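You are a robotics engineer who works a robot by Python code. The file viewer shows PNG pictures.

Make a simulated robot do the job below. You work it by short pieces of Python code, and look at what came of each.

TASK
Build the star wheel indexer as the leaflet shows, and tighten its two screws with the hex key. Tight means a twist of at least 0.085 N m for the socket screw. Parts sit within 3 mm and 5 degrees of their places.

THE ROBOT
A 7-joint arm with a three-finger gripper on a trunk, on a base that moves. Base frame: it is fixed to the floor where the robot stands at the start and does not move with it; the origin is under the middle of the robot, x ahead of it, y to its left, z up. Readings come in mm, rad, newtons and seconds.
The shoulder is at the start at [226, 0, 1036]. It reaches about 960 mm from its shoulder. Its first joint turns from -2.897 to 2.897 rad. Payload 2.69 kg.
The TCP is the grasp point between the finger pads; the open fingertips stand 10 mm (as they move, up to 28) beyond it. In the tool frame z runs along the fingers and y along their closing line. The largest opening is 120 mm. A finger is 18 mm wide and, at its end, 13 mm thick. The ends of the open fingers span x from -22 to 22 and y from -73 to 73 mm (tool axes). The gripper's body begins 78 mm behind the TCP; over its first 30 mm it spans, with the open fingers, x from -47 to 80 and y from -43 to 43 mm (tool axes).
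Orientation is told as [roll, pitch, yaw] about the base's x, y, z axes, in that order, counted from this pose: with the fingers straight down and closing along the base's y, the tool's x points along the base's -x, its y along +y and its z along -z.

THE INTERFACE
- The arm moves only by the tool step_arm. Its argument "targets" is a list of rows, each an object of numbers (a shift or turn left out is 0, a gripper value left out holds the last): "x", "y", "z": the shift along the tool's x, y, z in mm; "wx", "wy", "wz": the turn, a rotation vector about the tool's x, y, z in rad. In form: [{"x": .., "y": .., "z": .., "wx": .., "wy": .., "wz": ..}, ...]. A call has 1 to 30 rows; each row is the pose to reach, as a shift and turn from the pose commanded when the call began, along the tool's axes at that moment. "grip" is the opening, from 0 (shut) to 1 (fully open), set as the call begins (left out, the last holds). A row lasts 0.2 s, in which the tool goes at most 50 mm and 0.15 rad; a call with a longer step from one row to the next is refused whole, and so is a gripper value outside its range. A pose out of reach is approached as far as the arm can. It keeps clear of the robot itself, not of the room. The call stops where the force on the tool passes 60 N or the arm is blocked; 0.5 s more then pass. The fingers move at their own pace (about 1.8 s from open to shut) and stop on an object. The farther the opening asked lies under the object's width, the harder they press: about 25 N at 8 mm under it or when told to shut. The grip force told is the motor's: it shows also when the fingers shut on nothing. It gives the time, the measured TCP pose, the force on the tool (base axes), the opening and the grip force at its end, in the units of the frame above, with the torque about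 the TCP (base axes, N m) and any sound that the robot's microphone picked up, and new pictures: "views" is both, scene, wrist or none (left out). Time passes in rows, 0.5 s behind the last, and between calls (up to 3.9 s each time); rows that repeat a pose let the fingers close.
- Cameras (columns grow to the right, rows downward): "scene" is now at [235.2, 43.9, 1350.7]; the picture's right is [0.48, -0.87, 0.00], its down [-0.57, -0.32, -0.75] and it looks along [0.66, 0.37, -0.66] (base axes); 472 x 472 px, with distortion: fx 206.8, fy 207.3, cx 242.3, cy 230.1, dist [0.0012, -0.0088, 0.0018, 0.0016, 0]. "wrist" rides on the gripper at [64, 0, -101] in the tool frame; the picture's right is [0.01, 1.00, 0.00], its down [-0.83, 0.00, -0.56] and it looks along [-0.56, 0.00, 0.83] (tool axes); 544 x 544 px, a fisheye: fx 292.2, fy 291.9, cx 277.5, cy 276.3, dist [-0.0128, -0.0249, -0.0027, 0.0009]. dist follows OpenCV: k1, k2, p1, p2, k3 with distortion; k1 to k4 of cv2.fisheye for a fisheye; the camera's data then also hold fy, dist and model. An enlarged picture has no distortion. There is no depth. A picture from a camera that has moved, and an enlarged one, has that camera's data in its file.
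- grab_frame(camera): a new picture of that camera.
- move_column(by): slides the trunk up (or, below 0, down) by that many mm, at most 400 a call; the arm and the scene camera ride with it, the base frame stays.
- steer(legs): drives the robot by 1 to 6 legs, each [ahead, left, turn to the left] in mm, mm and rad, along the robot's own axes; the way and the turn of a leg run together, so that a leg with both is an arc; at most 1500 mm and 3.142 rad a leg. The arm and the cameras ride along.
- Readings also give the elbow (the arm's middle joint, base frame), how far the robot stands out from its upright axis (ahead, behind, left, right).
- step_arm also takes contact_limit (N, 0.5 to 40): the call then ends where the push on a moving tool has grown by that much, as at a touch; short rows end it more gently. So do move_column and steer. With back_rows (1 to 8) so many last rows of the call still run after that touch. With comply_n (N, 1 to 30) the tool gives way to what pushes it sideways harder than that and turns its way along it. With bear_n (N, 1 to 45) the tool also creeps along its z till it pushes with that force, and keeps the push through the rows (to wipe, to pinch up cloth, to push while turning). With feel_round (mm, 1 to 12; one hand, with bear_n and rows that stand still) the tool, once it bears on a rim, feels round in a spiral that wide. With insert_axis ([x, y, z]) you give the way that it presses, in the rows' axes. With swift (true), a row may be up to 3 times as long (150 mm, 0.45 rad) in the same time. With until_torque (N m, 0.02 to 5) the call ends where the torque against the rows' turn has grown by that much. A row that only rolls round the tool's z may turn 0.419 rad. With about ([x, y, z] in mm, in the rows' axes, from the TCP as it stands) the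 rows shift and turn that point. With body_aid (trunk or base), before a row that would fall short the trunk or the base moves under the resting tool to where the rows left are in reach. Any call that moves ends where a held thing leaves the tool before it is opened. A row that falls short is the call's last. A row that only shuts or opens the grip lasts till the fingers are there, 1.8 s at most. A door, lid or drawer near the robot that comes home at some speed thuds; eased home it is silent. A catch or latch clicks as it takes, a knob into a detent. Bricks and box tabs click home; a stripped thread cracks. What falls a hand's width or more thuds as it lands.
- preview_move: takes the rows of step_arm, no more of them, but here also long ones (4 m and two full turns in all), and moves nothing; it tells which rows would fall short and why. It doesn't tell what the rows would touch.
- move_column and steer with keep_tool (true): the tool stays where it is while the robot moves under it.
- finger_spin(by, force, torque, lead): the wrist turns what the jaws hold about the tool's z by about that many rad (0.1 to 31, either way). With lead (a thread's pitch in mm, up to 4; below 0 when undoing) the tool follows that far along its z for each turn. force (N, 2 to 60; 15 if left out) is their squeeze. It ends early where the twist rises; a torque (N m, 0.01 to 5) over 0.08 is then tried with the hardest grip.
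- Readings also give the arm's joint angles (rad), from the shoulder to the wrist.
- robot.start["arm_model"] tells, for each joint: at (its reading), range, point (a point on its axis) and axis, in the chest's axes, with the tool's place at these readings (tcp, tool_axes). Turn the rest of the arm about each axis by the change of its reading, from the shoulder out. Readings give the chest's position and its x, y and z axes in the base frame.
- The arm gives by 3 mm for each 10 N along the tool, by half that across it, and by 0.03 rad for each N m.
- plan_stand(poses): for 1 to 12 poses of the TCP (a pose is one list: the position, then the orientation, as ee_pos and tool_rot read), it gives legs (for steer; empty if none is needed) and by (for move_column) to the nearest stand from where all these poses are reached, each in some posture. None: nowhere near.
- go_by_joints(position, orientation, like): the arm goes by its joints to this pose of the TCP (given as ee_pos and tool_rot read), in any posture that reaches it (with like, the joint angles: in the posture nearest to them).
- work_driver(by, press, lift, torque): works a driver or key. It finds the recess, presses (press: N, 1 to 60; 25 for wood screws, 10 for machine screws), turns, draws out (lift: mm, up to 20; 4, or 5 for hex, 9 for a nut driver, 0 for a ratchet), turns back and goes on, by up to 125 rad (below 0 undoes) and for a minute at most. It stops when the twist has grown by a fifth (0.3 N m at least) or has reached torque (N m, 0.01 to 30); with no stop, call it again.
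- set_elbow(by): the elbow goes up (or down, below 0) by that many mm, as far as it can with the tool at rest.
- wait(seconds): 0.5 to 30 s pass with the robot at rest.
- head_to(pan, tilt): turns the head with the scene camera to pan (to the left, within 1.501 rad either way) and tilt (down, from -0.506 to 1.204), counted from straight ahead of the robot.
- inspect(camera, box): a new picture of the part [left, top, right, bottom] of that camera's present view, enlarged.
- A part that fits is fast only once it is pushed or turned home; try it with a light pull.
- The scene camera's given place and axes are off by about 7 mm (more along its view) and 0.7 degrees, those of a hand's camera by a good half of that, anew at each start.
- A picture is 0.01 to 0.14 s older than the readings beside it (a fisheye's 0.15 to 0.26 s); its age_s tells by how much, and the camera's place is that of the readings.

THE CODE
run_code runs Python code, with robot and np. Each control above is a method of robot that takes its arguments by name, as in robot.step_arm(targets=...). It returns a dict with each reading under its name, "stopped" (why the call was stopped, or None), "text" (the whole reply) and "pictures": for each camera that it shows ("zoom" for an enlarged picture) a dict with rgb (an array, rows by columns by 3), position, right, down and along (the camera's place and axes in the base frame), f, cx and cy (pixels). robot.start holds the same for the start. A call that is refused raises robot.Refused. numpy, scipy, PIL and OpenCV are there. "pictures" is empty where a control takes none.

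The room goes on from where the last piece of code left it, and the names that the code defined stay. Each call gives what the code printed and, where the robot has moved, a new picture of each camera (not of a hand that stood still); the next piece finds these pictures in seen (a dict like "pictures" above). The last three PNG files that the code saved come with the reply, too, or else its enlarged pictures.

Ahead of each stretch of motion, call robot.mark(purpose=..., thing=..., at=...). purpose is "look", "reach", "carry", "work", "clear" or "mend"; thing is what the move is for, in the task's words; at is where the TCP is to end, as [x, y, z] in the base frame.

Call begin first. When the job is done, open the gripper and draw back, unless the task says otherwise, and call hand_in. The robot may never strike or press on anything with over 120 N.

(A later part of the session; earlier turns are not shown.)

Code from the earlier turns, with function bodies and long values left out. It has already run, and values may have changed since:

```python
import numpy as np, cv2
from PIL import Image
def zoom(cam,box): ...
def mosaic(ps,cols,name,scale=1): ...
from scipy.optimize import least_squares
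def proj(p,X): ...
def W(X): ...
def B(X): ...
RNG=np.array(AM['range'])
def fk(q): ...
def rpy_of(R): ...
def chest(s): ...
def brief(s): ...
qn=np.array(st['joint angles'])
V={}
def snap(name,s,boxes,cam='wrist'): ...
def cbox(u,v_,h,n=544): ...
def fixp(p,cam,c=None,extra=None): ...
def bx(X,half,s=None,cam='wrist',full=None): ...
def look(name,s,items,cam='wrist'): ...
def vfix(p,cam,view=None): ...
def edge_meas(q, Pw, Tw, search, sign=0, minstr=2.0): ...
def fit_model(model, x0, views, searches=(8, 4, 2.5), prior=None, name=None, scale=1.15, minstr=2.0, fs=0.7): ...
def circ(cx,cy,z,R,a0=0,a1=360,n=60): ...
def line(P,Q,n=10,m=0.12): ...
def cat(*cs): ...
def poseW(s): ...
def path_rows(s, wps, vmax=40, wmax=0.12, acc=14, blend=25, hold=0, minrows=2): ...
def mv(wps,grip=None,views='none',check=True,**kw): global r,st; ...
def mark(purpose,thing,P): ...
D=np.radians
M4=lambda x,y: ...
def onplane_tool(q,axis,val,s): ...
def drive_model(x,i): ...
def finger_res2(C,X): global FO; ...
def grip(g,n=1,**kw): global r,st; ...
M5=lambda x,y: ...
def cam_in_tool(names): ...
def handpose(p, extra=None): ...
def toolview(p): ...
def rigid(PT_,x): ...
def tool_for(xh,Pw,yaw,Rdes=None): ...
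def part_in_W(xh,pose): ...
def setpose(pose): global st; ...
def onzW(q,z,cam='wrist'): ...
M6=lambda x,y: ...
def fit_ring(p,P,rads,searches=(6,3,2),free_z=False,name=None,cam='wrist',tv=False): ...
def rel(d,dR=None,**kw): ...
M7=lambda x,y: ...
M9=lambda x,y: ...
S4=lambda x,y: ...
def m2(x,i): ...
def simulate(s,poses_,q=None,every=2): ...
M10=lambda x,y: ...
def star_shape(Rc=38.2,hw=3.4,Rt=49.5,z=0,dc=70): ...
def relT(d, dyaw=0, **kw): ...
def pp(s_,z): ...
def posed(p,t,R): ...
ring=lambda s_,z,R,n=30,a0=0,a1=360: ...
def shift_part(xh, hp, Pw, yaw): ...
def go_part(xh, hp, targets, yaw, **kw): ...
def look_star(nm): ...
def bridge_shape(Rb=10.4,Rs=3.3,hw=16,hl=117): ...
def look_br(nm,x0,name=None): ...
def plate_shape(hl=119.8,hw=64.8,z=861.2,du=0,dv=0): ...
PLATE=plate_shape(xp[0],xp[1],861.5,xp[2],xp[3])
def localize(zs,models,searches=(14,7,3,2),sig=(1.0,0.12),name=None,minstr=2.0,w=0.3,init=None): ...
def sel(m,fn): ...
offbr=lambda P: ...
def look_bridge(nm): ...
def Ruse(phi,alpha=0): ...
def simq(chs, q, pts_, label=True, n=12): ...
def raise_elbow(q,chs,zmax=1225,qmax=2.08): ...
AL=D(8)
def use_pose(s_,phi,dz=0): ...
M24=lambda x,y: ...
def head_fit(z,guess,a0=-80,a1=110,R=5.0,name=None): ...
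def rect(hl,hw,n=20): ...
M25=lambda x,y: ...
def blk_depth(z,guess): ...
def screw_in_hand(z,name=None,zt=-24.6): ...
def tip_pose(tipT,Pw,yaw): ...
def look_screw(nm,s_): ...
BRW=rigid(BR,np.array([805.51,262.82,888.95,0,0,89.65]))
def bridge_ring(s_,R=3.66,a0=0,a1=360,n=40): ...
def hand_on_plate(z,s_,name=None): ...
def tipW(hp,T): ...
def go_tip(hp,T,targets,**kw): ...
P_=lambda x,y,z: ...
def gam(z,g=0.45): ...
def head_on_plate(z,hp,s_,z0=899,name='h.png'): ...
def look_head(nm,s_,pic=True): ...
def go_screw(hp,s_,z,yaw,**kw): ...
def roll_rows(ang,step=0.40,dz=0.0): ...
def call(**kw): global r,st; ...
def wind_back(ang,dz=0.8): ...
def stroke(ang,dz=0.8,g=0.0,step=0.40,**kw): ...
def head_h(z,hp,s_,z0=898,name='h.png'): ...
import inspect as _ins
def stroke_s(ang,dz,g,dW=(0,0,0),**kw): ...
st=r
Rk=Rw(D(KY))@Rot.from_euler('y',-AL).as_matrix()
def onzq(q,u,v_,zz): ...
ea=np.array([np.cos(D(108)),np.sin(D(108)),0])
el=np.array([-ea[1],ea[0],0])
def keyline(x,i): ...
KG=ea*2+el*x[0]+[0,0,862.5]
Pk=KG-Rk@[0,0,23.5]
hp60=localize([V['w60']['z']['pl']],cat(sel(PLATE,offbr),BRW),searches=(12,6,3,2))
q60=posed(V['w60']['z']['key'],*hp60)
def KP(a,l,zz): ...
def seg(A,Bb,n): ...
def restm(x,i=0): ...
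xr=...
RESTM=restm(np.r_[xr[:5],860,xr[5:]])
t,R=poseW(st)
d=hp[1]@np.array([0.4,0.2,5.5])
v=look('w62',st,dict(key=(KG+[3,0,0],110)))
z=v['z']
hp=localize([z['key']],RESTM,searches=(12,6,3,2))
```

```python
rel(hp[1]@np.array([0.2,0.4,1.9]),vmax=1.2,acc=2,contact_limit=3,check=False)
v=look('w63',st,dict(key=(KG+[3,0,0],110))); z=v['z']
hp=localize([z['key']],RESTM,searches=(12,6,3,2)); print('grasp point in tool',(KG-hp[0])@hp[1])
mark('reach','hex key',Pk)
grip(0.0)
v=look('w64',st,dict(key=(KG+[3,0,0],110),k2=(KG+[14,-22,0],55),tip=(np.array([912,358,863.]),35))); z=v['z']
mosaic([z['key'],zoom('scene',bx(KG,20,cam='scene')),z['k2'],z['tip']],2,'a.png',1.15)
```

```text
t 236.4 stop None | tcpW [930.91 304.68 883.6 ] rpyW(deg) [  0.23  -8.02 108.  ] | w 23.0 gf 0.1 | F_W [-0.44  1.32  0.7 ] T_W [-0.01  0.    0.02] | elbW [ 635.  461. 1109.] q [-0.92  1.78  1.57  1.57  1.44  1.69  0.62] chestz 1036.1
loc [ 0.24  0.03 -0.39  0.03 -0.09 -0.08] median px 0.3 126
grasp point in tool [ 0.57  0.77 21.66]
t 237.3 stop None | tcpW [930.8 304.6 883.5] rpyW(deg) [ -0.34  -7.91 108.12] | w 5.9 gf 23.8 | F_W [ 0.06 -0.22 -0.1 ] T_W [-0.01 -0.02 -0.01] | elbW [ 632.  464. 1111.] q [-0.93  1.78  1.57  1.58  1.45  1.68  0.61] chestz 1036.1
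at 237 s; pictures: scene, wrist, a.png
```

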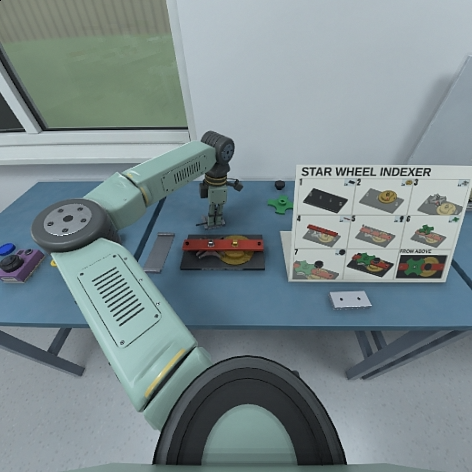

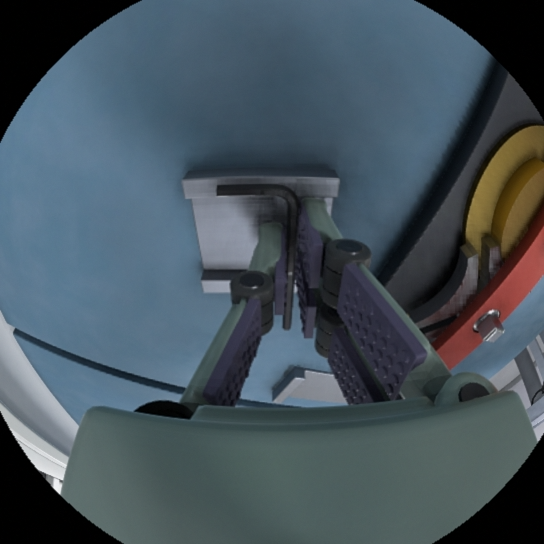

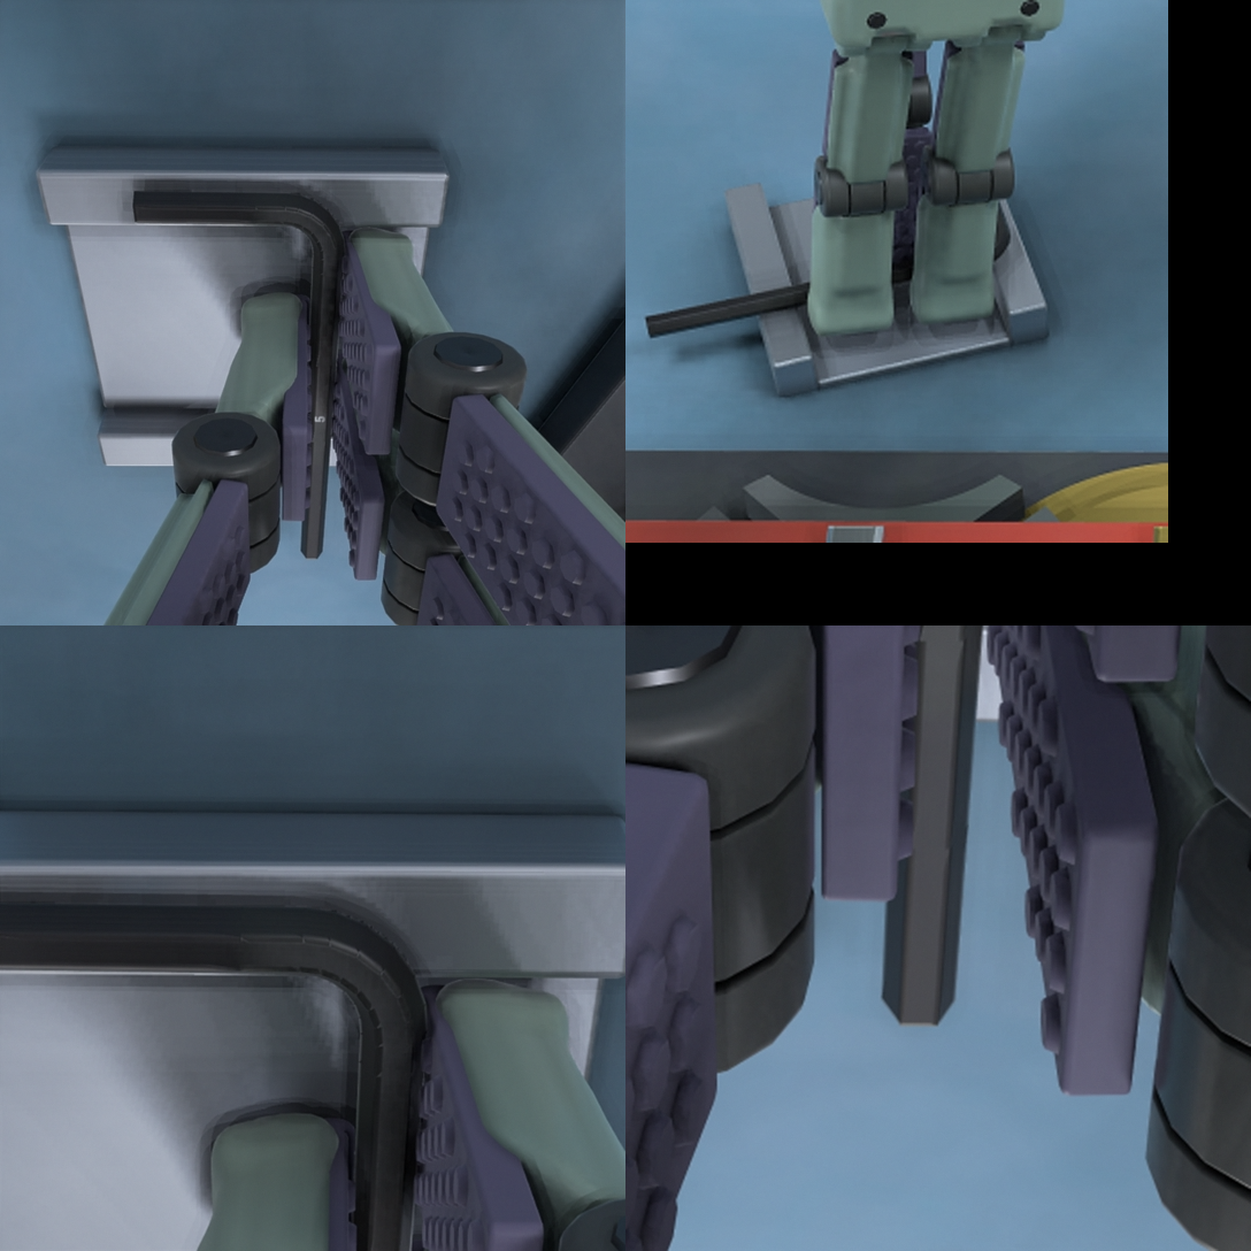

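```python
hp=localize([z['key']],sel(RESTM,lambda P:np.abs(P[:,2]-862.5)>0.1),searches=(8,4,2)); hpK=hp
print('grasp point in tool',(KG-hp[0])@hp[1])
qk=posed(z['tip'],*hp)
tipc=onzq(qk,(919-626)/1.15,(1024-626)/1.15,865.0); print('tip top edge',tipc, (tipc@ea, tipc@el+979.21))
lc=onzq(qk,(883-626)/1.15,(997-626)/1.15,862.5); rc=onzq(qk,(955-626)/1.15,(999-626)/1.15,862.5); print(lc@ea,lc@el+979.21,rc@ea,rc@el+979.21)
KT=((lc+rc)/2-hp[0])@hp[1]; KD=ea@hp[1]; print('KT',KT,'KD',KD)
t,R=poseW(st); cp,cR=chest(st); chs=W(cp); q0=np.array(st['joint angles'])
def useP(s_,phi,dz): 
    R=Ruse(D(phi),AL); return pp(s_,892+dz)-R@KT,R
for zmax in (None,1225):
    q=simq(chs,q0,[('lift',t+[0,0,70],R)])
    if zmax: q=raise_elbow(q,chs,zmax); print('raised',q,(fk(q)[2][3]+chs).round())
    q=simq(chs,q,[('hov',*useP(105,-62,45))])
    q=raise_elbow(q,chs,1225); print('raised',q,(fk(q)[2][3]+chs).round())
    q=simq(chs,q,[('in',*useP(105,-62,0)),('t1',*useP(105,-85,0)),('t2',*useP(105,-105,0)),('t3',*useP(105,-120,0))])
    print()
```

```text
loc [ 1.64 -0.98 -0.9   0.07  0.02 -0.18] median px 0.27 81
grasp point in tool [-0.35  0.51 21.24]
tip top edge [911.8 365.1 865. ] (np.float64(65.47187933689627), np.float64(-0.7884687067211189))
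65.32794865322096 -3.5388980313452976 65.54933631313214 2.1085601763875275
KT [-63.15  -0.29  30.22] KD [-0.99 -0.    0.14]
  lift     [ 0.15  1.18  1.8   1.31  0.81  1.94 -2.85] elb [723.  59. 991.] wr [ 939.  273. 1187.] leaf [ 39  23 218] err 0.0 q6min 1.72
  hov      [-0.64  2.09  0.43  1.65  1.07  2.01 -2.37] elb [ 656.  309. 1260.] wr [ 686.  592. 1036.] leaf [ 53  36 237] err 0.1 q6min 1.98
raised [-0.64  2.09  0.43  1.65  1.07  2.01 -2.37] [ 656.  309. 1260.]
  in       [-0.66  2.    0.39  1.64  1.06  1.99 -2.28] elb [ 672.  321. 1231.] wr [686. 592. 991.] leaf [322 322 305] err 0.0 q6min 1.99
  t1       [-0.83  1.96  0.09  1.29  1.39  2.01 -2.33] elb [ 661.  365. 1215.] wr [784. 621. 991.] leaf [321 321 306] err 0.2 q6min 2.0
  t2       [-1.05  1.89 -0.4   1.    1.78  2.01 -2.48] elb [ 641.  415. 1187.] wr [872. 613. 991.] leaf [350 360 309] err 2.7 q6min 2.01
  t3       [-1.28  1.67 -1.13  0.79  2.28  2.01 -2.81] elb [ 616.  471. 1121.] wr [933. 588. 991.] leaf [366 403 308] err 24.0 q6min 2.01

  lift     [ 0.15  1.18  1.8   1.31  0.81  1.94 -2.85] elb [723.  59. 991.] wr [ 939.  273. 1187.] leaf [ 39  23 218] err 0.0 q6min 1.72
raised [ 0.15  1.18  1.8   1.31  0.81  1.94 -2.85] [723.  59. 991.]
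  hov      [-0.64  2.09  0.43  1.65  1.07  2.01 -2.37] elb [ 656.  309. 1260.] wr [ 686.  592. 1036.] leaf [ 53  36 237] err 0.1 q6min 1.98
raised [-0.64  2.09  0.43  1.65  1.07  2.01 -2.37] [ 656.  309. 1260.]
  in       [-0.66  2.    0.39  1.64  1.06  1.99 -2.28] elb [ 672.  321. 1231.] wr [686. 592. 991.] leaf [322 322 305] err 0.0 q6min 1.99
  t1       [-0.83  1.96  0.09  1.29  1.39  2.01 -2.33] elb [ 661.  365. 1215.] wr [784. 621. 991.] leaf [321 321 306] err 0.2 q6min 2.0
  t2       [-1.05  1.89 -0.4   1.    1.78  2.01 -2.48] elb [ 641.  415. 1187.] wr [872. 613. 991.] leaf [350 360 309] err 2.7 q6min 2.01
  t3       [-1.28  1.67 -1.13  0.79  2.28  2.01 -2.81] elb [ 616.  471. 1121.] wr [933. 588. 991.] leaf [366 403 308] err 24.0 q6min 2.01
at 237 s; pictures: none, as the robot has not moved
```

```python
print(q0, fk(q0)[0]+chs, t); print(fk(q0)[1]); print(R)
```

```text
[-0.93  1.78  1.57  1.58  1.45  1.68  0.61] [ 378.49  630.2  1067.9 ] [930.8 304.6 883.5]
[[-1.  0. -0.]
 [ 0.  1.  0.]
 [ 0.  0. -1.]]
[[ 0.31 -0.95 -0.04]
 [-0.94 -0.31  0.13]
 [-0.14 -0.01 -0.99]]
at 237 s; pictures: none, as the robot has not moved
```

```python
am=robot.start['arm_model']; print(type(am), am.keys() if isinstance(am,dict) else am[0])
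J_=am['joints'] if 'joints' in am else am
q0=np.array([j['at'] for j in J_]); qn=np.array(st['joint angles']); print(q0, fk(qn)[0]+chs, t)
for zmax in (None,1225):
    q=simq(chs,qn,[('lift',t+[0,0,70],R)])
    if zmax: q=raise_elbow(q,chs,zmax); print('raised',q,(fk(q)[2][3]+chs).round())
    q=simq(chs,q,[('hov',*useP(105,-62,45))])
    q=raise_elbow(q,chs,1225); print('raised',q,(fk(q)[2][3]+chs).round())
    q=simq(chs,q,[('in',*useP(105,-62,0)),('t1',*useP(105,-85,0)),('t2',*useP(105,-105,0)),('t3',*useP(105,-120,0))])
    print()
```

```text
<class 'dict'> dict_keys(['at', 'range', 'point', 'axis', 'slides', 'tcp', 'tool_axes'])
Traceback (most recent call last):
  File "code130", line 3, in <module>
    q0=np.array([j['at'] for j in J_]); qn=np.array(st['joint angles']); print(q0, fk(qn)[0]+chs, t)
                 ~^^^^^^
TypeError: string indices must be integers, not 'str'
at 237 s; pictures: none, as the robot has not moved
```

```python
q0=np.array(am['at'],float); qn=np.array(st['joint angles']); print(q0, fk(qn)[0]+chs, t)
for zmax in (None,1225):
    q=simq(chs,qn,[('lift',t+[0,0,70],R)])
    if zmax: q=raise_elbow(q,chs,zmax); print('raised',q,(fk(q)[2][3]+chs).round())
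    q=simq(chs,q,[('hov',*useP(105,-62,45))])
    q=raise_elbow(q,chs,1225); print('raised',q,(fk(q)[2][3]+chs).round())
    q=simq(chs,q,[('in',*useP(105,-62,0)),('t1',*useP(105,-85,0)),('t2',*useP(105,-105,0)),('t3',*useP(105,-120,0))])
    print()
print(RNG)
```

```text
[-0.59  1.99 -1.18  1.78 -1.06  1.83 -0.61] [930.78 300.26 883.71] [930.8 304.6 883.5]
  lift     [-0.92  1.86  1.49  1.52  1.37  1.77  0.65] elb [ 629.  453. 1143.] wr [ 939.  273. 1187.] leaf [364 208 208] err 0.0 q6min 1.69
  hov      [-1.69  0.99  1.05  1.85  0.82  1.38  0.94] elb [386. 511. 853.] wr [ 687.  592. 1036.] leaf [374 249 237] err 0.0 q6min 1.38
raised [-1.74  2.07  2.    1.85 -0.48  1.18  2.06] [ 369.  523. 1196.]
  in       [-1.71  2.    2.06  1.84 -0.44  1.15  2.11] elb [ 377.  535. 1170.] wr [687. 592. 991.] leaf [377 517 305] err 0.0 q6min 1.15
  t1       [-1.45  1.91  2.1   1.49 -0.27  1.57  2.04] elb [ 464.  539. 1140.] wr [784. 621. 991.] leaf [377 520 306] err 0.0 q6min 1.18
  t2       [-1.22  1.83  2.11  1.2  -0.15  1.92  2.04] elb [ 543.  521. 1110.] wr [872. 613. 991.] leaf [377 511 309] err 0.0 q6min 1.6
  t3       [-1.07  1.71  2.    0.97  0.    2.01  2.01] elb [ 595.  498. 1073.] wr [935. 591. 992.] leaf [372 463 308] err 97.3 q6min 1.94

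  lift     [-0.92  1.86  1.49  1.52  1.37  1.77  0.65] elb [ 629.  453. 1143.] wr [ 939.  273. 1187.] leaf [364 208 208] err 0.0 q6min 1.69
raised [-0.92  2.08  1.72  1.52  1.15  1.57  0.72] [ 614.  430. 1206.]
  hov      [-1.8   1.22  1.29  1.85  0.57  1.22  1.14] elb [347. 540. 922.] wr [ 687.  592. 1036.] leaf [377 249 237] err 0.0 q6min 1.22
raised [-1.75  2.07  1.99  1.85 -0.47  1.17  2.05] [ 368.  524. 1195.]
  in       [-1.72  1.99  2.05  1.84 -0.43  1.14  2.11] elb [ 376.  536. 1168.] wr [687. 592. 991.] leaf [377 517 305] err 0.0 q6min 1.14
  t1       [-1.46  1.91  2.09  1.49 -0.27  1.57  2.04] elb [ 463.  539. 1139.] wr [784. 621. 991.] leaf [377 520 306] err 0.0 q6min 1.18
  t2       [-1.22  1.82  2.1   1.2  -0.15  1.92  2.03] elb [ 542.  521. 1109.] wr [872. 613. 991.] leaf [377 511 309] err 0.0 q6min 1.6
  t3       [-1.07  1.71  2.    0.97  0.    2.01  2.01] elb [ 595.  498. 1073.] wr [935. 591. 992.] leaf [372 463 308] err 97.3 q6min 1.94

[[-2.86  2.86]
 [-1.15  2.16]
 [-2.57  2.57]
 [ 0.03  2.57]
 [-2.86  2.86]
 [-2.01  2.01]
 [-3.    3.  ]]
at 237 s; pictures: none, as the robot has not moved
```

```python
ps_=robot.grab_frame(camera='scene')['pictures']['scene']
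for nm,(u,v_,zz) in dict(box_r=(42,255,880),box_f=(20,280,880),btn=(12,262,900),blue=(8,248,890)).items(): print(nm,onzW((ps_,u,v_),zz,'scene'))
Phv,Rhv=useP(105,-62,25); print(Phv)
wps=[(t+[0,0,45],R),(Phv+[8,-5,12],Rhv),(Phv,Rhv)]
rows,ps=path_rows(st,wps,vmax=30,wmax=0.13)
q=simulate(st,ps)
print([ (P+R_@KT).round() for P,R_ in ps][::2])
print(robot.preview_move(targets=rows)['text'])
```

```text
box_r [771.28 784.47 880.  ]
box_f [689.18 788.02 880.  ]
btn [731.84 828.19 900.  ]
blue [789.03 894.88 890.  ]
[795.96 386.14 983.74]
0 [931. 305. 890.] q [-0.93  1.78  1.56  1.58  1.44  1.69  0.62] elb [ 631.  462. 1113.] leaf [365, 211, 211] cam 210 err 0.0
2 [927. 307. 928.] q [-0.97  1.82  1.49  1.57  1.38  1.71  0.64] elb [ 619.  468. 1126.] leaf [370, 226, 223] cam 197 err 0.0
4 [908. 319. 941.] q [-1.14  1.74  1.37  1.66  1.31  1.62  0.66] elb [ 572.  507. 1103.] leaf [376, 277, 262] cam 205 err 0.0
6 [888. 331. 951.] q [-1.29  1.62  1.28  1.74  1.23  1.53  0.71] elb [ 523.  536. 1065.] leaf [377, 336, 273] cam 230 err 0.0
8 [868. 343. 962.] q [-1.42  1.48  1.2   1.79  1.15  1.46  0.77] elb [ 479.  551. 1017.] leaf [377, 393, 276] cam 265 err 0.0
10 [848. 355. 973.] q [-1.52  1.33  1.15  1.82  1.05  1.42  0.84] elb [441. 551. 964.] leaf [377, 445, 281] cam 305 err 0.0
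12 [827. 367. 983.] q [-1.6   1.17  1.11  1.84  0.95  1.39  0.9 ] elb [412. 539. 911.] leaf [377, 484, 289] cam 345 err 0.0
14 [807. 379. 991.] q [-1.67  1.02  1.08  1.85  0.86  1.37  0.94] elb [391. 516. 861.] leaf [377, 511, 299] cam 381 err 0.0
16 [796. 386. 984.] q [-1.71  0.96  1.09  1.85  0.84  1.39  0.97] elb [381. 506. 843.] leaf [377, 514, 305] cam 393 err 0.0
[array([911., 368., 869.]), array([906., 369., 903.]), array([889., 374., 902.]), array([873., 375., 899.]), array([857., 374., 900.]), array([843., 371., 905.]), array([830., 367., 913.]), array([816., 364., 923.]), array([806., 368., 917.])]
every row is in reach
at 237 s; pictures: scene, wrist
```

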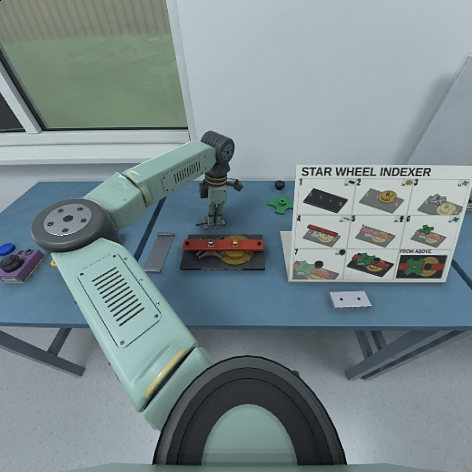

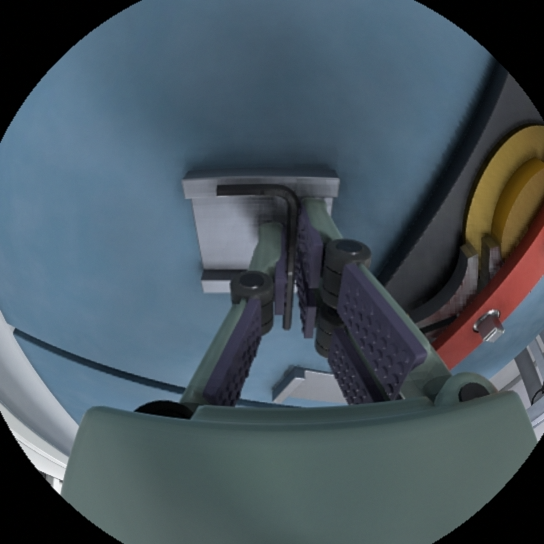

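```python
mark('carry','hex key',useP(105,-62,0)[0])
Phv,Rhv=useP(105,-62,22)
wps=[(t+[0,0,58],R),(Phv+[8,-5,22],Rhv),(Phv,Rhv)]
mv(wps,vmax=28,wmax=0.12,acc=12)
v=snap('w65',st,dict(key=cbox(280,260,110),tip=cbox(288,335,35),short=cbox(255,195,55))); z=v['z']
z['scene']=zoom('scene',bx(pp(105,915),20,cam='scene'))
mosaic([z['key'],z['scene'],z['short'],z['tip']],2,'a.png',1.15)
```

```text
t 241.4 stop None | tcpW [797.57 385.   982.4 ] rpyW(deg) [  0.46  81.7  117.97] | w 5.9 gf 24.0 | F_W [ 0.39 -0.59 -0.4 ] T_W [-0.04 -0.01  0.  ] | elbW [384. 504. 838.] q [-1.7   0.95  1.07  1.85  0.85  1.4   0.96] chestz 1036.1
at 241 s; pictures: scene, wrist, a.png
```

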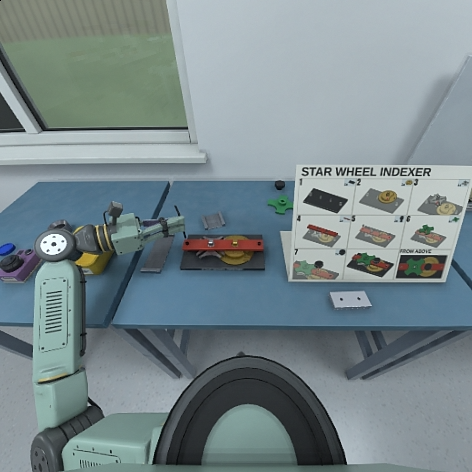

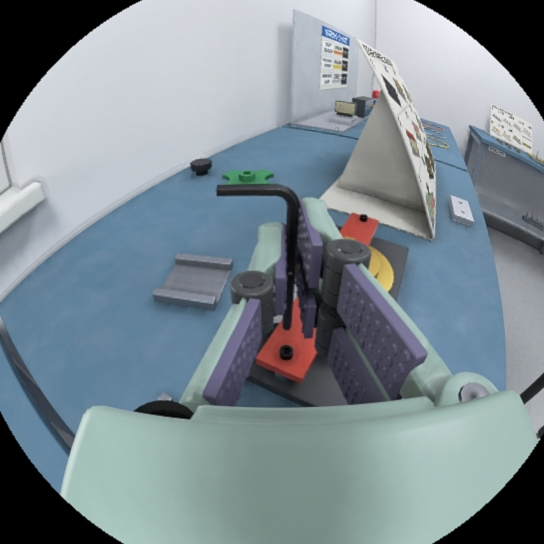

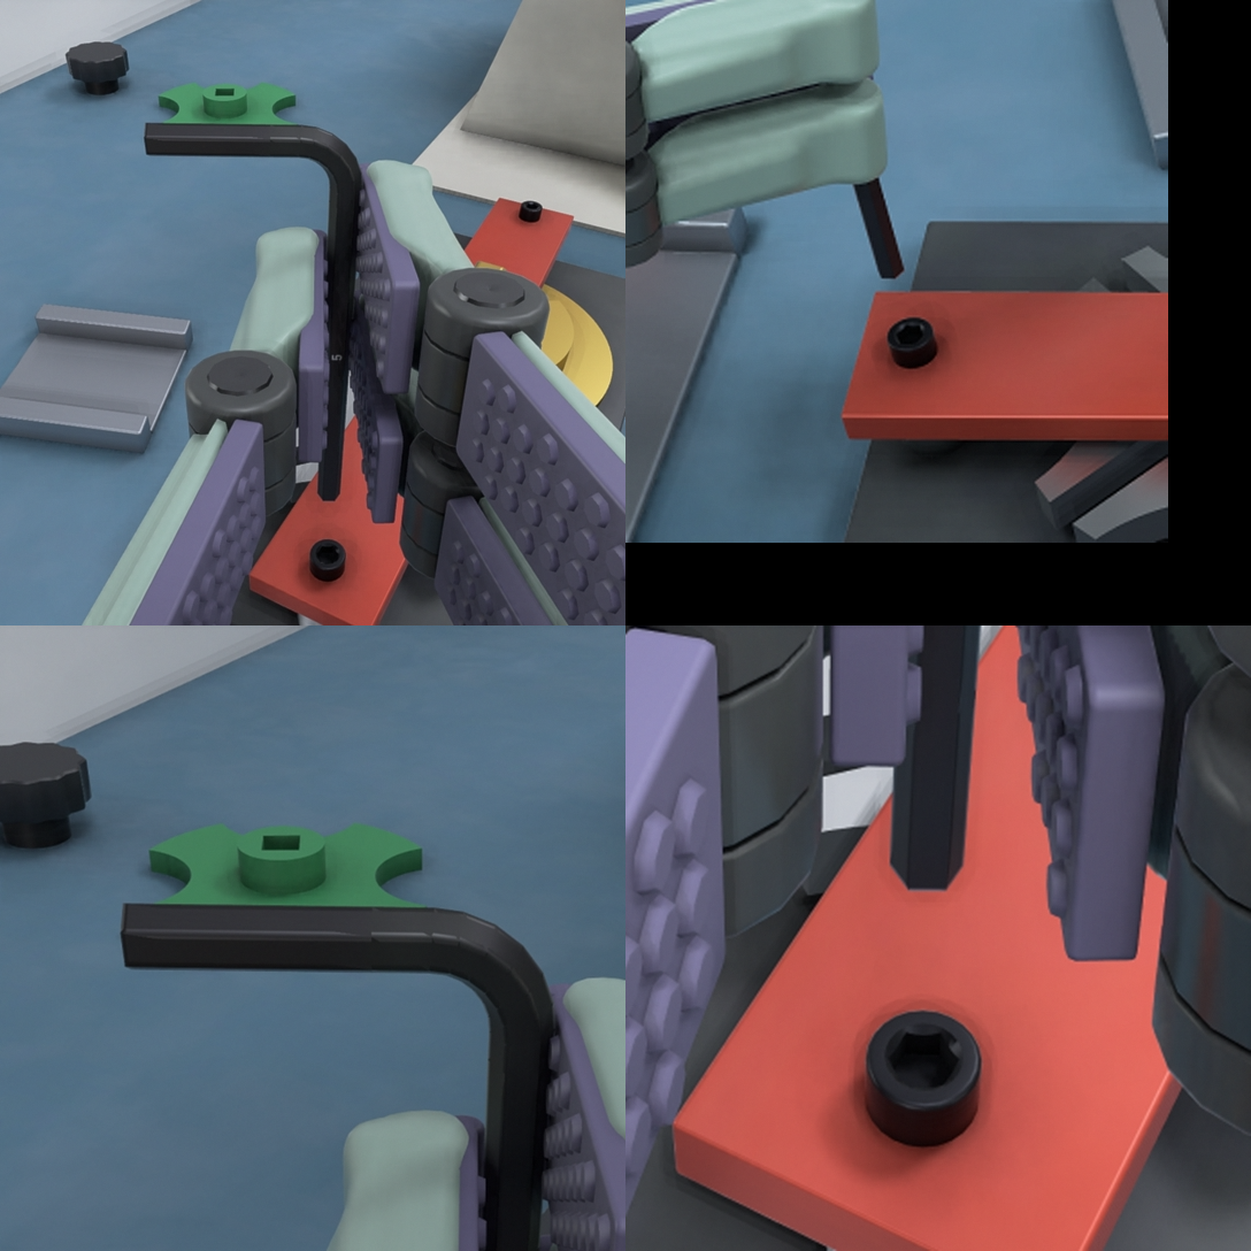

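```python
qn=np.array(st['joint angles']); cp,cR=chest(st); chs=W(cp)
for zm in (None,1000,1060):
    q=qn if zm is None else raise_elbow(qn,chs,zm); print('start',q,(fk(q)[2][3]+chs).round())
    q=simq(chs,q,[('in',*useP(105,-62,0)),('t1',*useP(105,-85,0)),('t2',*useP(105,-105,0)),('t3',*useP(105,-112,0)),('up',*useP(105,-105,30)),('R',*useP(-105,-68,30)),('Rin',*useP(-105,-68,0)),('Rt1',*useP(-105,-95,0)),('Rt2',*useP(-105,-120,0))])
    print()
```

```text
start [-1.7   0.95  1.07  1.85  0.85  1.4   0.96] [386. 504. 840.]
  in       [-1.72  0.9   1.1   1.84  0.88  1.41  1.  ] elb [380. 494. 826.] wr [687. 592. 991.] leaf [377 506 302] err 0.0 q6min 1.4
  t1       [-1.46  1.05  1.06  1.5   0.69  1.76  1.19] elb [459. 515. 872.] wr [784. 621. 991.] leaf [375 496 306] err 0.0 q6min 1.44
  t2       [-1.27  1.26  1.22  1.2   0.49  2.01  1.42] elb [526. 521. 936.] wr [872. 613. 991.] leaf [370 470 309] err 7.1 q6min 1.78
  t3       [-1.22  1.58  1.72  1.1   0.15  2.01  1.79] elb [ 551.  525. 1035.] wr [901. 604. 991.] leaf [373 484 309] err 21.0 q6min 2.01
  up       [-1.31  1.65  1.73  1.21  0.06  1.92  1.75] elb [ 520.  538. 1061.] wr [ 872.  613. 1021.] leaf [376 499 308] err 14.3 q6min 1.92
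  R        [-1.67  1.71  1.68  2.26 -0.04  0.6   1.67] elb [ 394.  559. 1082.] wr [ 710.  393. 1021.] leaf [377 321  97] err 0.0 q6min 0.6
  Rin      [-1.66  1.67  1.75  2.25 -0.01  0.59  1.72] elb [ 397.  560. 1064.] wr [710. 393. 991.] leaf [377 318  97] err 0.0 q6min 0.59
  Rt1      [-1.37  1.66  1.75  1.87  0.03  1.15  1.73] elb [ 499.  545. 1062.] wr [827. 411. 991.] leaf [377 320 101] err 0.0 q6min 0.64
  Rt2      [-1.07  1.64  1.76  1.53  0.07  1.62  1.76] elb [ 597.  498. 1054.] wr [932. 378. 991.] leaf [370 324 105] err 0.0 q6min 1.19

start [-1.84  1.47  1.54  1.85  0.28  1.11  1.43] [331. 554. 999.]
  in       [-1.86  1.43  1.58  1.84  0.31  1.11  1.47] elb [327. 552. 986.] wr [687. 592. 991.] leaf [377 516 302] err 0.0 q6min 1.11
  t1       [-1.57  1.45  1.55  1.5   0.27  1.57  1.56] elb [428. 557. 992.] wr [784. 621. 991.] leaf [377 520 306] err 0.0 q6min 1.15
  t2       [-1.31  1.47  1.55  1.2   0.26  1.94  1.64] elb [ 518.  537. 1000.] wr [872. 613. 991.] leaf [376 511 309] err 0.0 q6min 1.6
  t3       [-1.22  1.59  1.73  1.1   0.14  2.01  1.8 ] elb [ 551.  525. 1037.] wr [901. 604. 991.] leaf [375 496 309] err 20.5 q6min 1.95
  up       [-1.31  1.66  1.74  1.21  0.05  1.92  1.76] elb [ 520.  537. 1062.] wr [ 872.  613. 1021.] leaf [376 499 308] err 13.9 q6min 1.92
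  R        [-1.67  1.72  1.68  2.26 -0.06  0.6   1.69] elb [ 394.  558. 1084.] wr [ 710.  393. 1021.] leaf [377 321  97] err 0.0 q6min 0.6
  Rin      [-1.66  1.67  1.75  2.25 -0.02  0.59  1.73] elb [ 398.  560. 1066.] wr [710. 393. 991.] leaf [377 318  97] err 0.0 q6min 0.59
  Rt1      [-1.37  1.67  1.76  1.87  0.02  1.15  1.74] elb [ 499.  544. 1065.] wr [827. 411. 991.] leaf [377 320 101] err 0.0 q6min 0.64
  Rt2      [-1.07  1.65  1.76  1.53  0.07  1.62  1.77] elb [ 597.  498. 1056.] wr [932. 378. 991.] leaf [370 324 105] err 0.0 q6min 1.19

start [-1.84  1.64  1.67  1.85  0.07  1.08  1.62] [ 333.  556. 1056.]
  in       [-1.84  1.6   1.71  1.84  0.09  1.07  1.66] elb [ 330.  556. 1042.] wr [687. 592. 991.] leaf [377 516 302] err 0.0 q6min 1.07
  t1       [-1.57  1.59  1.7   1.5   0.11  1.54  1.7 ] elb [ 430.  560. 1038.] wr [784. 621. 991.] leaf [377 520 306] err 0.0 q6min 1.11
  t2       [-1.31  1.58  1.71  1.2   0.14  1.92  1.75] elb [ 520.  538. 1034.] wr [872. 613. 991.] leaf [377 519 309] err 0.0 q6min 1.57
  t3       [-1.21  1.62  1.78  1.1   0.11  2.01  1.83] elb [ 552.  524. 1046.] wr [901. 604. 991.] leaf [376 497 309] err 18.4 q6min 1.93
  up       [-1.3   1.68  1.78  1.21  0.03  1.92  1.79] elb [ 522.  536. 1069.] wr [ 872.  613. 1021.] leaf [376 499 308] err 12.5 q6min 1.92
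  R        [-1.66  1.75  1.7   2.26 -0.12  0.6   1.74] elb [ 395.  557. 1095.] wr [ 710.  393. 1021.] leaf [377 321  97] err 0.0 q6min 0.6
  Rin      [-1.65  1.7   1.77  2.25 -0.08  0.59  1.79] elb [ 400.  559. 1076.] wr [710. 393. 991.] leaf [377 318  97] err 0.0 q6min 0.59
  Rt1      [-1.36  1.7   1.79  1.87 -0.02  1.15  1.78] elb [ 501.  543. 1076.] wr [827. 411. 991.] leaf [377 320 101] err 0.0 q6min 0.64
  Rt2      [-1.06  1.67  1.8   1.53  0.04  1.62  1.8 ] elb [ 598.  496. 1065.] wr [932. 378. 991.] leaf [370 324 105] err 0.0 q6min 1.19
at 241 s; pictures: none, as the robot has not moved
```

```python
mark('carry','hex key',useP(105,-62,0)[0])
r=robot.set_elbow(by=200); st=r; brief(r)
def key_look(nm,s_,pic=True,zt=None):
    v=snap(nm,st,dict(key=cbox(280,260,110),tip=cbox(288,338,34),wide=cbox(310,320,90),short=cbox(255,195,55))); z=v['z']
    z['scene']=zoom('scene',bx(pp(s_,902),14,cam='scene'))
    if pic: mosaic([gam(z['wide'],0.8),gam(z['scene'],0.8),z['short'],gam(z['tip'],0.7)],2,'a.png',1.15)
    return z
z=key_look('w66',105)
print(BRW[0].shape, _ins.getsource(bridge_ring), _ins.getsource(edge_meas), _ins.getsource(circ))
hp=localize([z['wide'],z['key'],z['tip']],cat(sel(PLATE,offbr),BRW),searches=(12,6,3,2),name='l.png'); print(hp[0],hp[0]+hp[1]@KT,hp[1]@KD,pp(105,895))
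```

```text
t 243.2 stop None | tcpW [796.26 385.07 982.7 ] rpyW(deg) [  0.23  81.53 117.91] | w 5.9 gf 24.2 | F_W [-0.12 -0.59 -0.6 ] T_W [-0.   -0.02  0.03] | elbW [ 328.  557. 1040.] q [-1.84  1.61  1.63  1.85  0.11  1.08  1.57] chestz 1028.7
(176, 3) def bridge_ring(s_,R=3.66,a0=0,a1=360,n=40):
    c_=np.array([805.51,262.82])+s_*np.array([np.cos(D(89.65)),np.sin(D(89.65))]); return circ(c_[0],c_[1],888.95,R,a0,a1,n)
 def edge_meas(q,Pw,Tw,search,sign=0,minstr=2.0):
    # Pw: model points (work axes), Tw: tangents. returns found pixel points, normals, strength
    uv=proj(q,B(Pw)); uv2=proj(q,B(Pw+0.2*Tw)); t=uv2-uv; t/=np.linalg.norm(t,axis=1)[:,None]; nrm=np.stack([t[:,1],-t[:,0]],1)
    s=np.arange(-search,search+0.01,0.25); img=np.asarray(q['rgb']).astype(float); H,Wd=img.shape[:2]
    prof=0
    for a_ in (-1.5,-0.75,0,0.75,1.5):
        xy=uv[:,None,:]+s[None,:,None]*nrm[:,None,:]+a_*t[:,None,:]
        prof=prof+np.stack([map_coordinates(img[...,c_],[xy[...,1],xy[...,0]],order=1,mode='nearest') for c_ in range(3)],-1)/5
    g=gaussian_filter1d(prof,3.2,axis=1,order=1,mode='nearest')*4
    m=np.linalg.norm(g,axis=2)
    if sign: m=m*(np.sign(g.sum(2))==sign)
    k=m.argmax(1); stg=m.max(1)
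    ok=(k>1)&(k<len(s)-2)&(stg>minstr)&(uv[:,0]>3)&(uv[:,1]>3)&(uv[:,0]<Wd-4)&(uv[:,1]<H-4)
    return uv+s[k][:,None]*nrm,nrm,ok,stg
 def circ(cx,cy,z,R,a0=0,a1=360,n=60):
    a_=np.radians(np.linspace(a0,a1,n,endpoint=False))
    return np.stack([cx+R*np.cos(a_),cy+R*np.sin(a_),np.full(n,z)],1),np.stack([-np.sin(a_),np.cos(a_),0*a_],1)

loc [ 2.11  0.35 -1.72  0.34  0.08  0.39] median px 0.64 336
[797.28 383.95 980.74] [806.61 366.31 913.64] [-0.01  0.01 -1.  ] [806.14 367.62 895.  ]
at 243 s; pictures: scene, wrist, a.png, l.png
```

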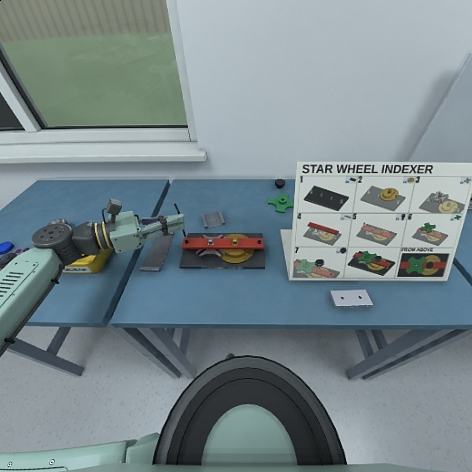

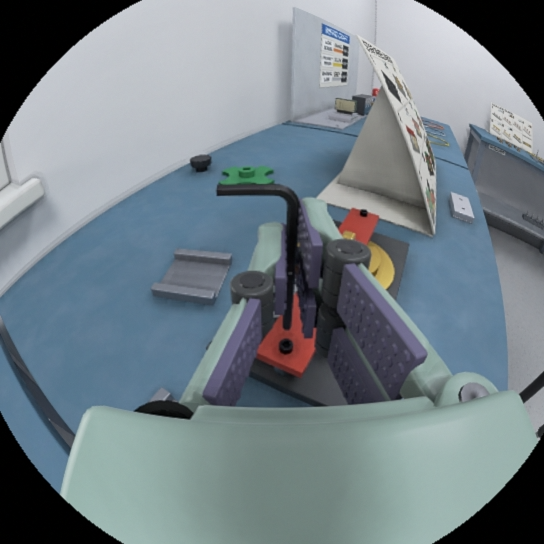

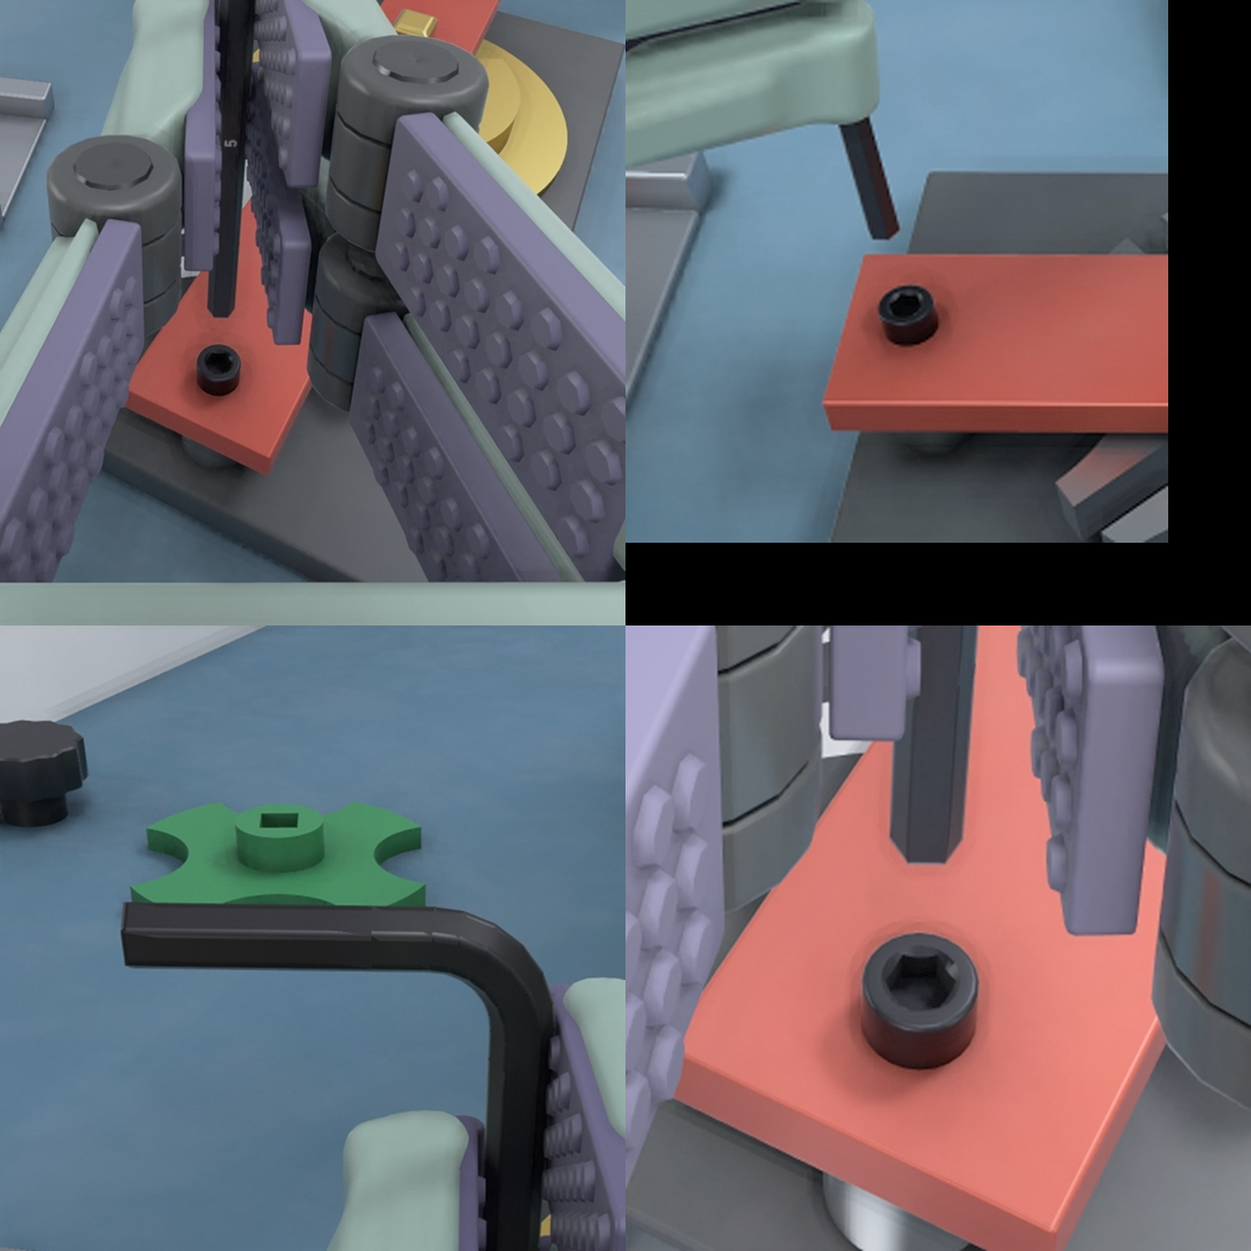

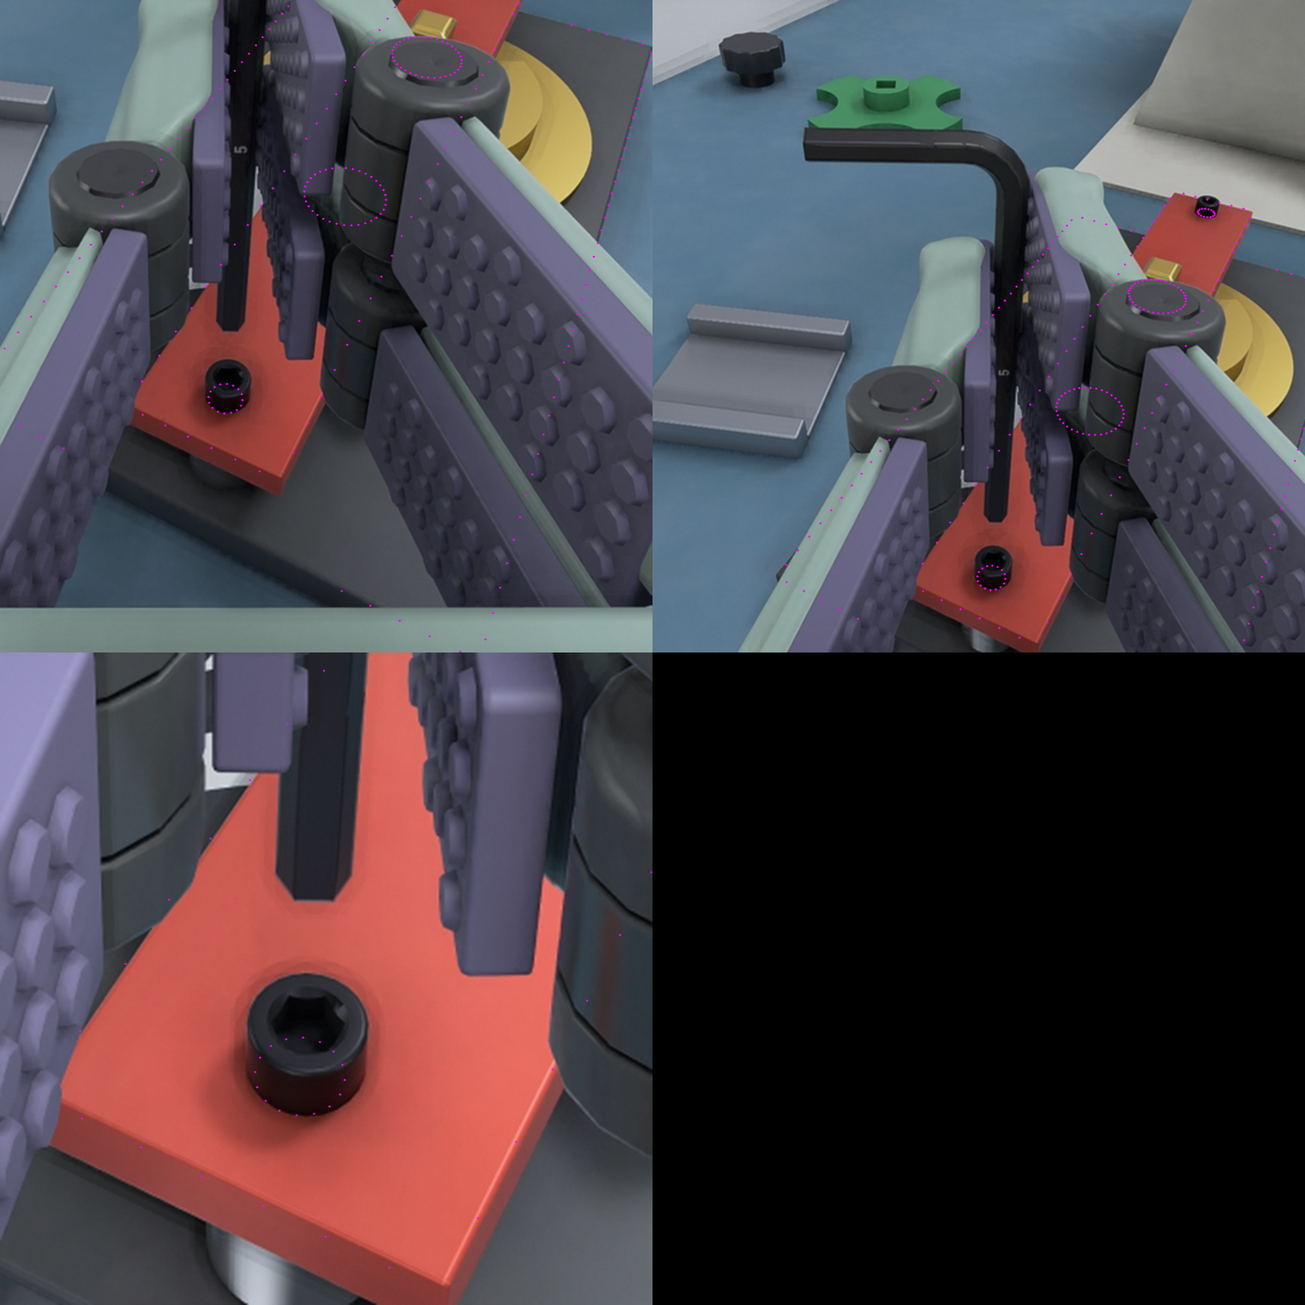

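```python
def head_outline(c,cam):
    az=np.degrees(np.arctan2(c[1]-cam[1],c[0]-cam[0]))
    return cat(circ(c[0],c[1],894.7,4.8,az-90,az-42,8),circ(c[0],c[1],894.7,4.8,az+45,az+93,8),circ(c[0],c[1],894.7,4.8,az-42,az+45,12),circ(c[0],c[1],889.25,4.8,az+95,az+270,24))
def key_outline(T,a,ang,cam,up=(0.5,16),Rc=2.85,end=True):
    e1=np.array([np.cos(ang),np.sin(ang),0]); e1-=a*(e1@a); e1/=np.linalg.norm(e1); e2=np.cross(a,e1)
    C=np.array([T+Rc*(np.cos(k*np.pi/3)*e1+np.sin(k*np.pi/3)*e2) for k in range(6)])
    w=T-cam; w-=a*(w@a); w/=np.linalg.norm(w); s_=np.cross(a,w)
    i0=int(np.argmin((C-T)@s_)); i1=int(np.argmax((C-T)@s_))
    out=[seg(C[i]+a*up[0],C[i]+a*up[1],12) for i in (i0,i1)]
    if end:
        for k in range(6):
            if ((C[k]+C[(k+1)%6])/2-T)@w<-0.9: out.append(seg(0.85*C[k]+0.15*C[(k+1)%6],0.15*C[k]+0.85*C[(k+1)%6],5))
    return cat(*out)
def shift_cam(q,H,d):
    q=dict(q); q['position']=np.asarray(q['position'])+np.asarray(q['right'])*d[0]+np.asarray(q['down'])*d[1]; return q
def key_fit(z,hp,s_,name='f.png',end=True,T0=None,hide=False,up0=0.5):
    H=pp(s_,895.1); qs=[posed(gam(z['tip'],0.7),*hp),fixp(gam(z['scene'],0.7),'scene')]; out=[]
    for q in qs:
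        cam=W(q['position']); M=head_outline(H,cam); 
        if hide: M=(np.delete(M[0],range(16,28),0),np.delete(M[1],range(16,28),0))
        d=np.zeros(2)
        for srch in (30,12,5,2.5):
            m=edge_meas(shift_cam(q,H,d),*M,srch)
            s=least_squares(lambda dd:((proj(shift_cam(q,H,dd),B(M[0]))-m[0])*m[1]).sum(1)[m[2]],d,loss='cauchy',f_scale=max(0.7,srch/5)); d=s.x
        out.append(shift_cam(q,H,d)); print('  cam shift',d,np.median(np.abs(s.fun)).round(2))
    a=-(hp[1]@KD); a/=np.linalg.norm(a); yv=hp[1][:,1]; ang=np.arctan2(yv[1],yv[0])
    if T0 is None: T0=hp[0]+hp[1]@KT
    cams=[W(q['position']) for q in out]
    x=fit_model(lambda x,i:key_outline(np.array(x[:3]),a,ang,cams[i],up=(up0,12 if i==0 else 18),end=end),T0,out,searches=(16,8,4,2.5),prior=None if end else (lambda x:np.array([(x[2]-T0[2])*5])))
    ims=[]
    for i,q in enumerate(out):
        im=cv2.resize(np.asarray(q['rgb']).astype(np.uint8),None,fx=2,fy=2,interpolation=cv2.INTER_CUBIC)
        for u,v_ in proj(q,B(cat(head_outline(H,cams[i]),key_outline(x,a,ang,cams[i],up=(up0,12 if i==0 else 18),end=end))[0])): cv2.circle(im,(int(round((2*u+.5)*4)),int(round((2*v_+.5)*4))),5,(255,0,255),-1,cv2.LINE_AA,2)
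        cu,cv_=proj(q,B(H+[0,0,4]))[0]*2; cu=int(np.clip(cu,320,im.shape[1]-320)); cv_=int(np.clip(cv_,320,im.shape[0]-320)); ims.append(im[cv_-320:cv_+320,cu-320:cu+320])
    Image.fromarray(np.hstack(ims)).save(name)
    print('tip - head',x-H,'| by hand pose',hp[0]+hp[1]@KT-H,'| axis',a,'corner deg',np.degrees(ang)%60); return x,out
x,qs=key_fit(z,hp,105)
```

```text
cam shift [-0.39  0.74] 0.6
  cam shift [ 0.44 -1.15] 0.24
Traceback (most recent call last):
  File "code136", line 37, in <module>
    x,qs=key_fit(z,hp,105)
         ~~~~~~~^^^^^^^^^^
  File "code136", line 29, in key_fit
    x=fit_model(lambda x,i:key_outline(np.array(x[:3]),a,ang,cams[i],up=(up0,12 if i==0 else 18),end=end),T0,out,searches=(16,8,4,2.5),prior=None if end else (lambda x:np.array([(x[2]-T0[2])*5])))
  File "code33", line 28, in fit_model
    s=least_squares(res,x,loss='cauchy',f_scale=max(fs,srch/5)); x=s.x
  File "code33", line 25, in res
    out=[((proj(q,B(model(xx,i)[0]))-m[0])*m[1]).sum(1)[m[2]] for i,(q,m) in enumerate(zip(views,Ms))]
           ~~~~~~~~~~~~~~~~~~~~~~~~~^~~~~
ValueError: operands could not be broadcast together with shapes (34,2) (39,2)
at 243 s; pictures: none, as the robot has not moved
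```

```python
def key_fit(z,hp,s_,name='f.png',end=True,T0=None,hide=False,up0=0.5,dang=0):
    H=pp(s_,895.1); qs=[posed(gam(z['tip'],0.7),*hp),fixp(gam(z['scene'],0.7),'scene')]; out=[]
    for q in qs:
        cam=W(q['position']); M=head_outline(H,cam); 
        if hide: M=(np.delete(M[0],range(14,30),0),np.delete(M[1],range(14,30),0))
        d=np.zeros(2)
        for srch in (30,12,5,2.5):
            m=edge_meas(shift_cam(q,H,d),*M,srch)
            s=least_squares(lambda dd:((proj(shift_cam(q,H,dd),B(M[0]))-m[0])*m[1]).sum(1)[m[2]],d,loss='cauchy',f_scale=max(0.7,srch/5)); d=s.x
        out.append(shift_cam(q,H,d)); print('  cam shift',d,np.median(np.abs(s.fun)).round(2))
    a=-(hp[1]@KD); a/=np.linalg.norm(a); yv=hp[1][:,1]; ang=np.arctan2(yv[1],yv[0])+D(dang)
    if T0 is None: T0=hp[0]+hp[1]@KT
    cams=[W(q['position']) for q in out]
    KM=[key_outline(T0,a,ang,cams[i],up=(up0,12 if i==0 else 18),end=end) for i in range(2)]
    mod=lambda x,i:(KM[i][0]+np.array(x[:3])-T0,KM[i][1])
    x=fit_model(mod,T0,out,searches=(16,8,4,2.5),prior=None if end else (lambda x:np.array([(x[2]-T0[2])*5])))
    ims=[]
    for i,q in enumerate(out):
        im=cv2.resize(np.asarray(q['rgb']).astype(np.uint8),None,fx=2,fy=2,interpolation=cv2.INTER_CUBIC)
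        for u,v_ in proj(q,B(cat(head_outline(H,cams[i]),mod(x,i))[0])): cv2.circle(im,(int(round((2*u+.5)*4)),int(round((2*v_+.5)*4))),5,(255,0,255),-1,cv2.LINE_AA,2)
        cu,cv_=proj(q,B(H+[0,0,4]))[0]*2; cu=int(np.clip(cu,320,im.shape[1]-320)); cv_=int(np.clip(cv_,320,im.shape[0]-320)); ims.append(im[cv_-320:cv_+320,cu-320:cu+320])
    Image.fromarray(np.hstack(ims)).save(name)
    print('tip - head',x-H,'| by hand pose',hp[0]+hp[1]@KT-H,'| axis',a,'corner deg',np.degrees(ang)%60); return x,out
x,qs=key_fit(z,hp,105)
```

```text
cam shift [-0.39  0.74] 0.6
  cam shift [ 0.44 -1.15] 0.24
fit [806.33 367.67 914.27] median err px 0.42 n 73
tip - head [ 0.2   0.05 19.17] | by hand pose [ 0.48 -1.31 18.54] | axis [ 0.01 -0.01  1.  ] corner deg 27.26984428625866
at 243 s; pictures: f.png
```

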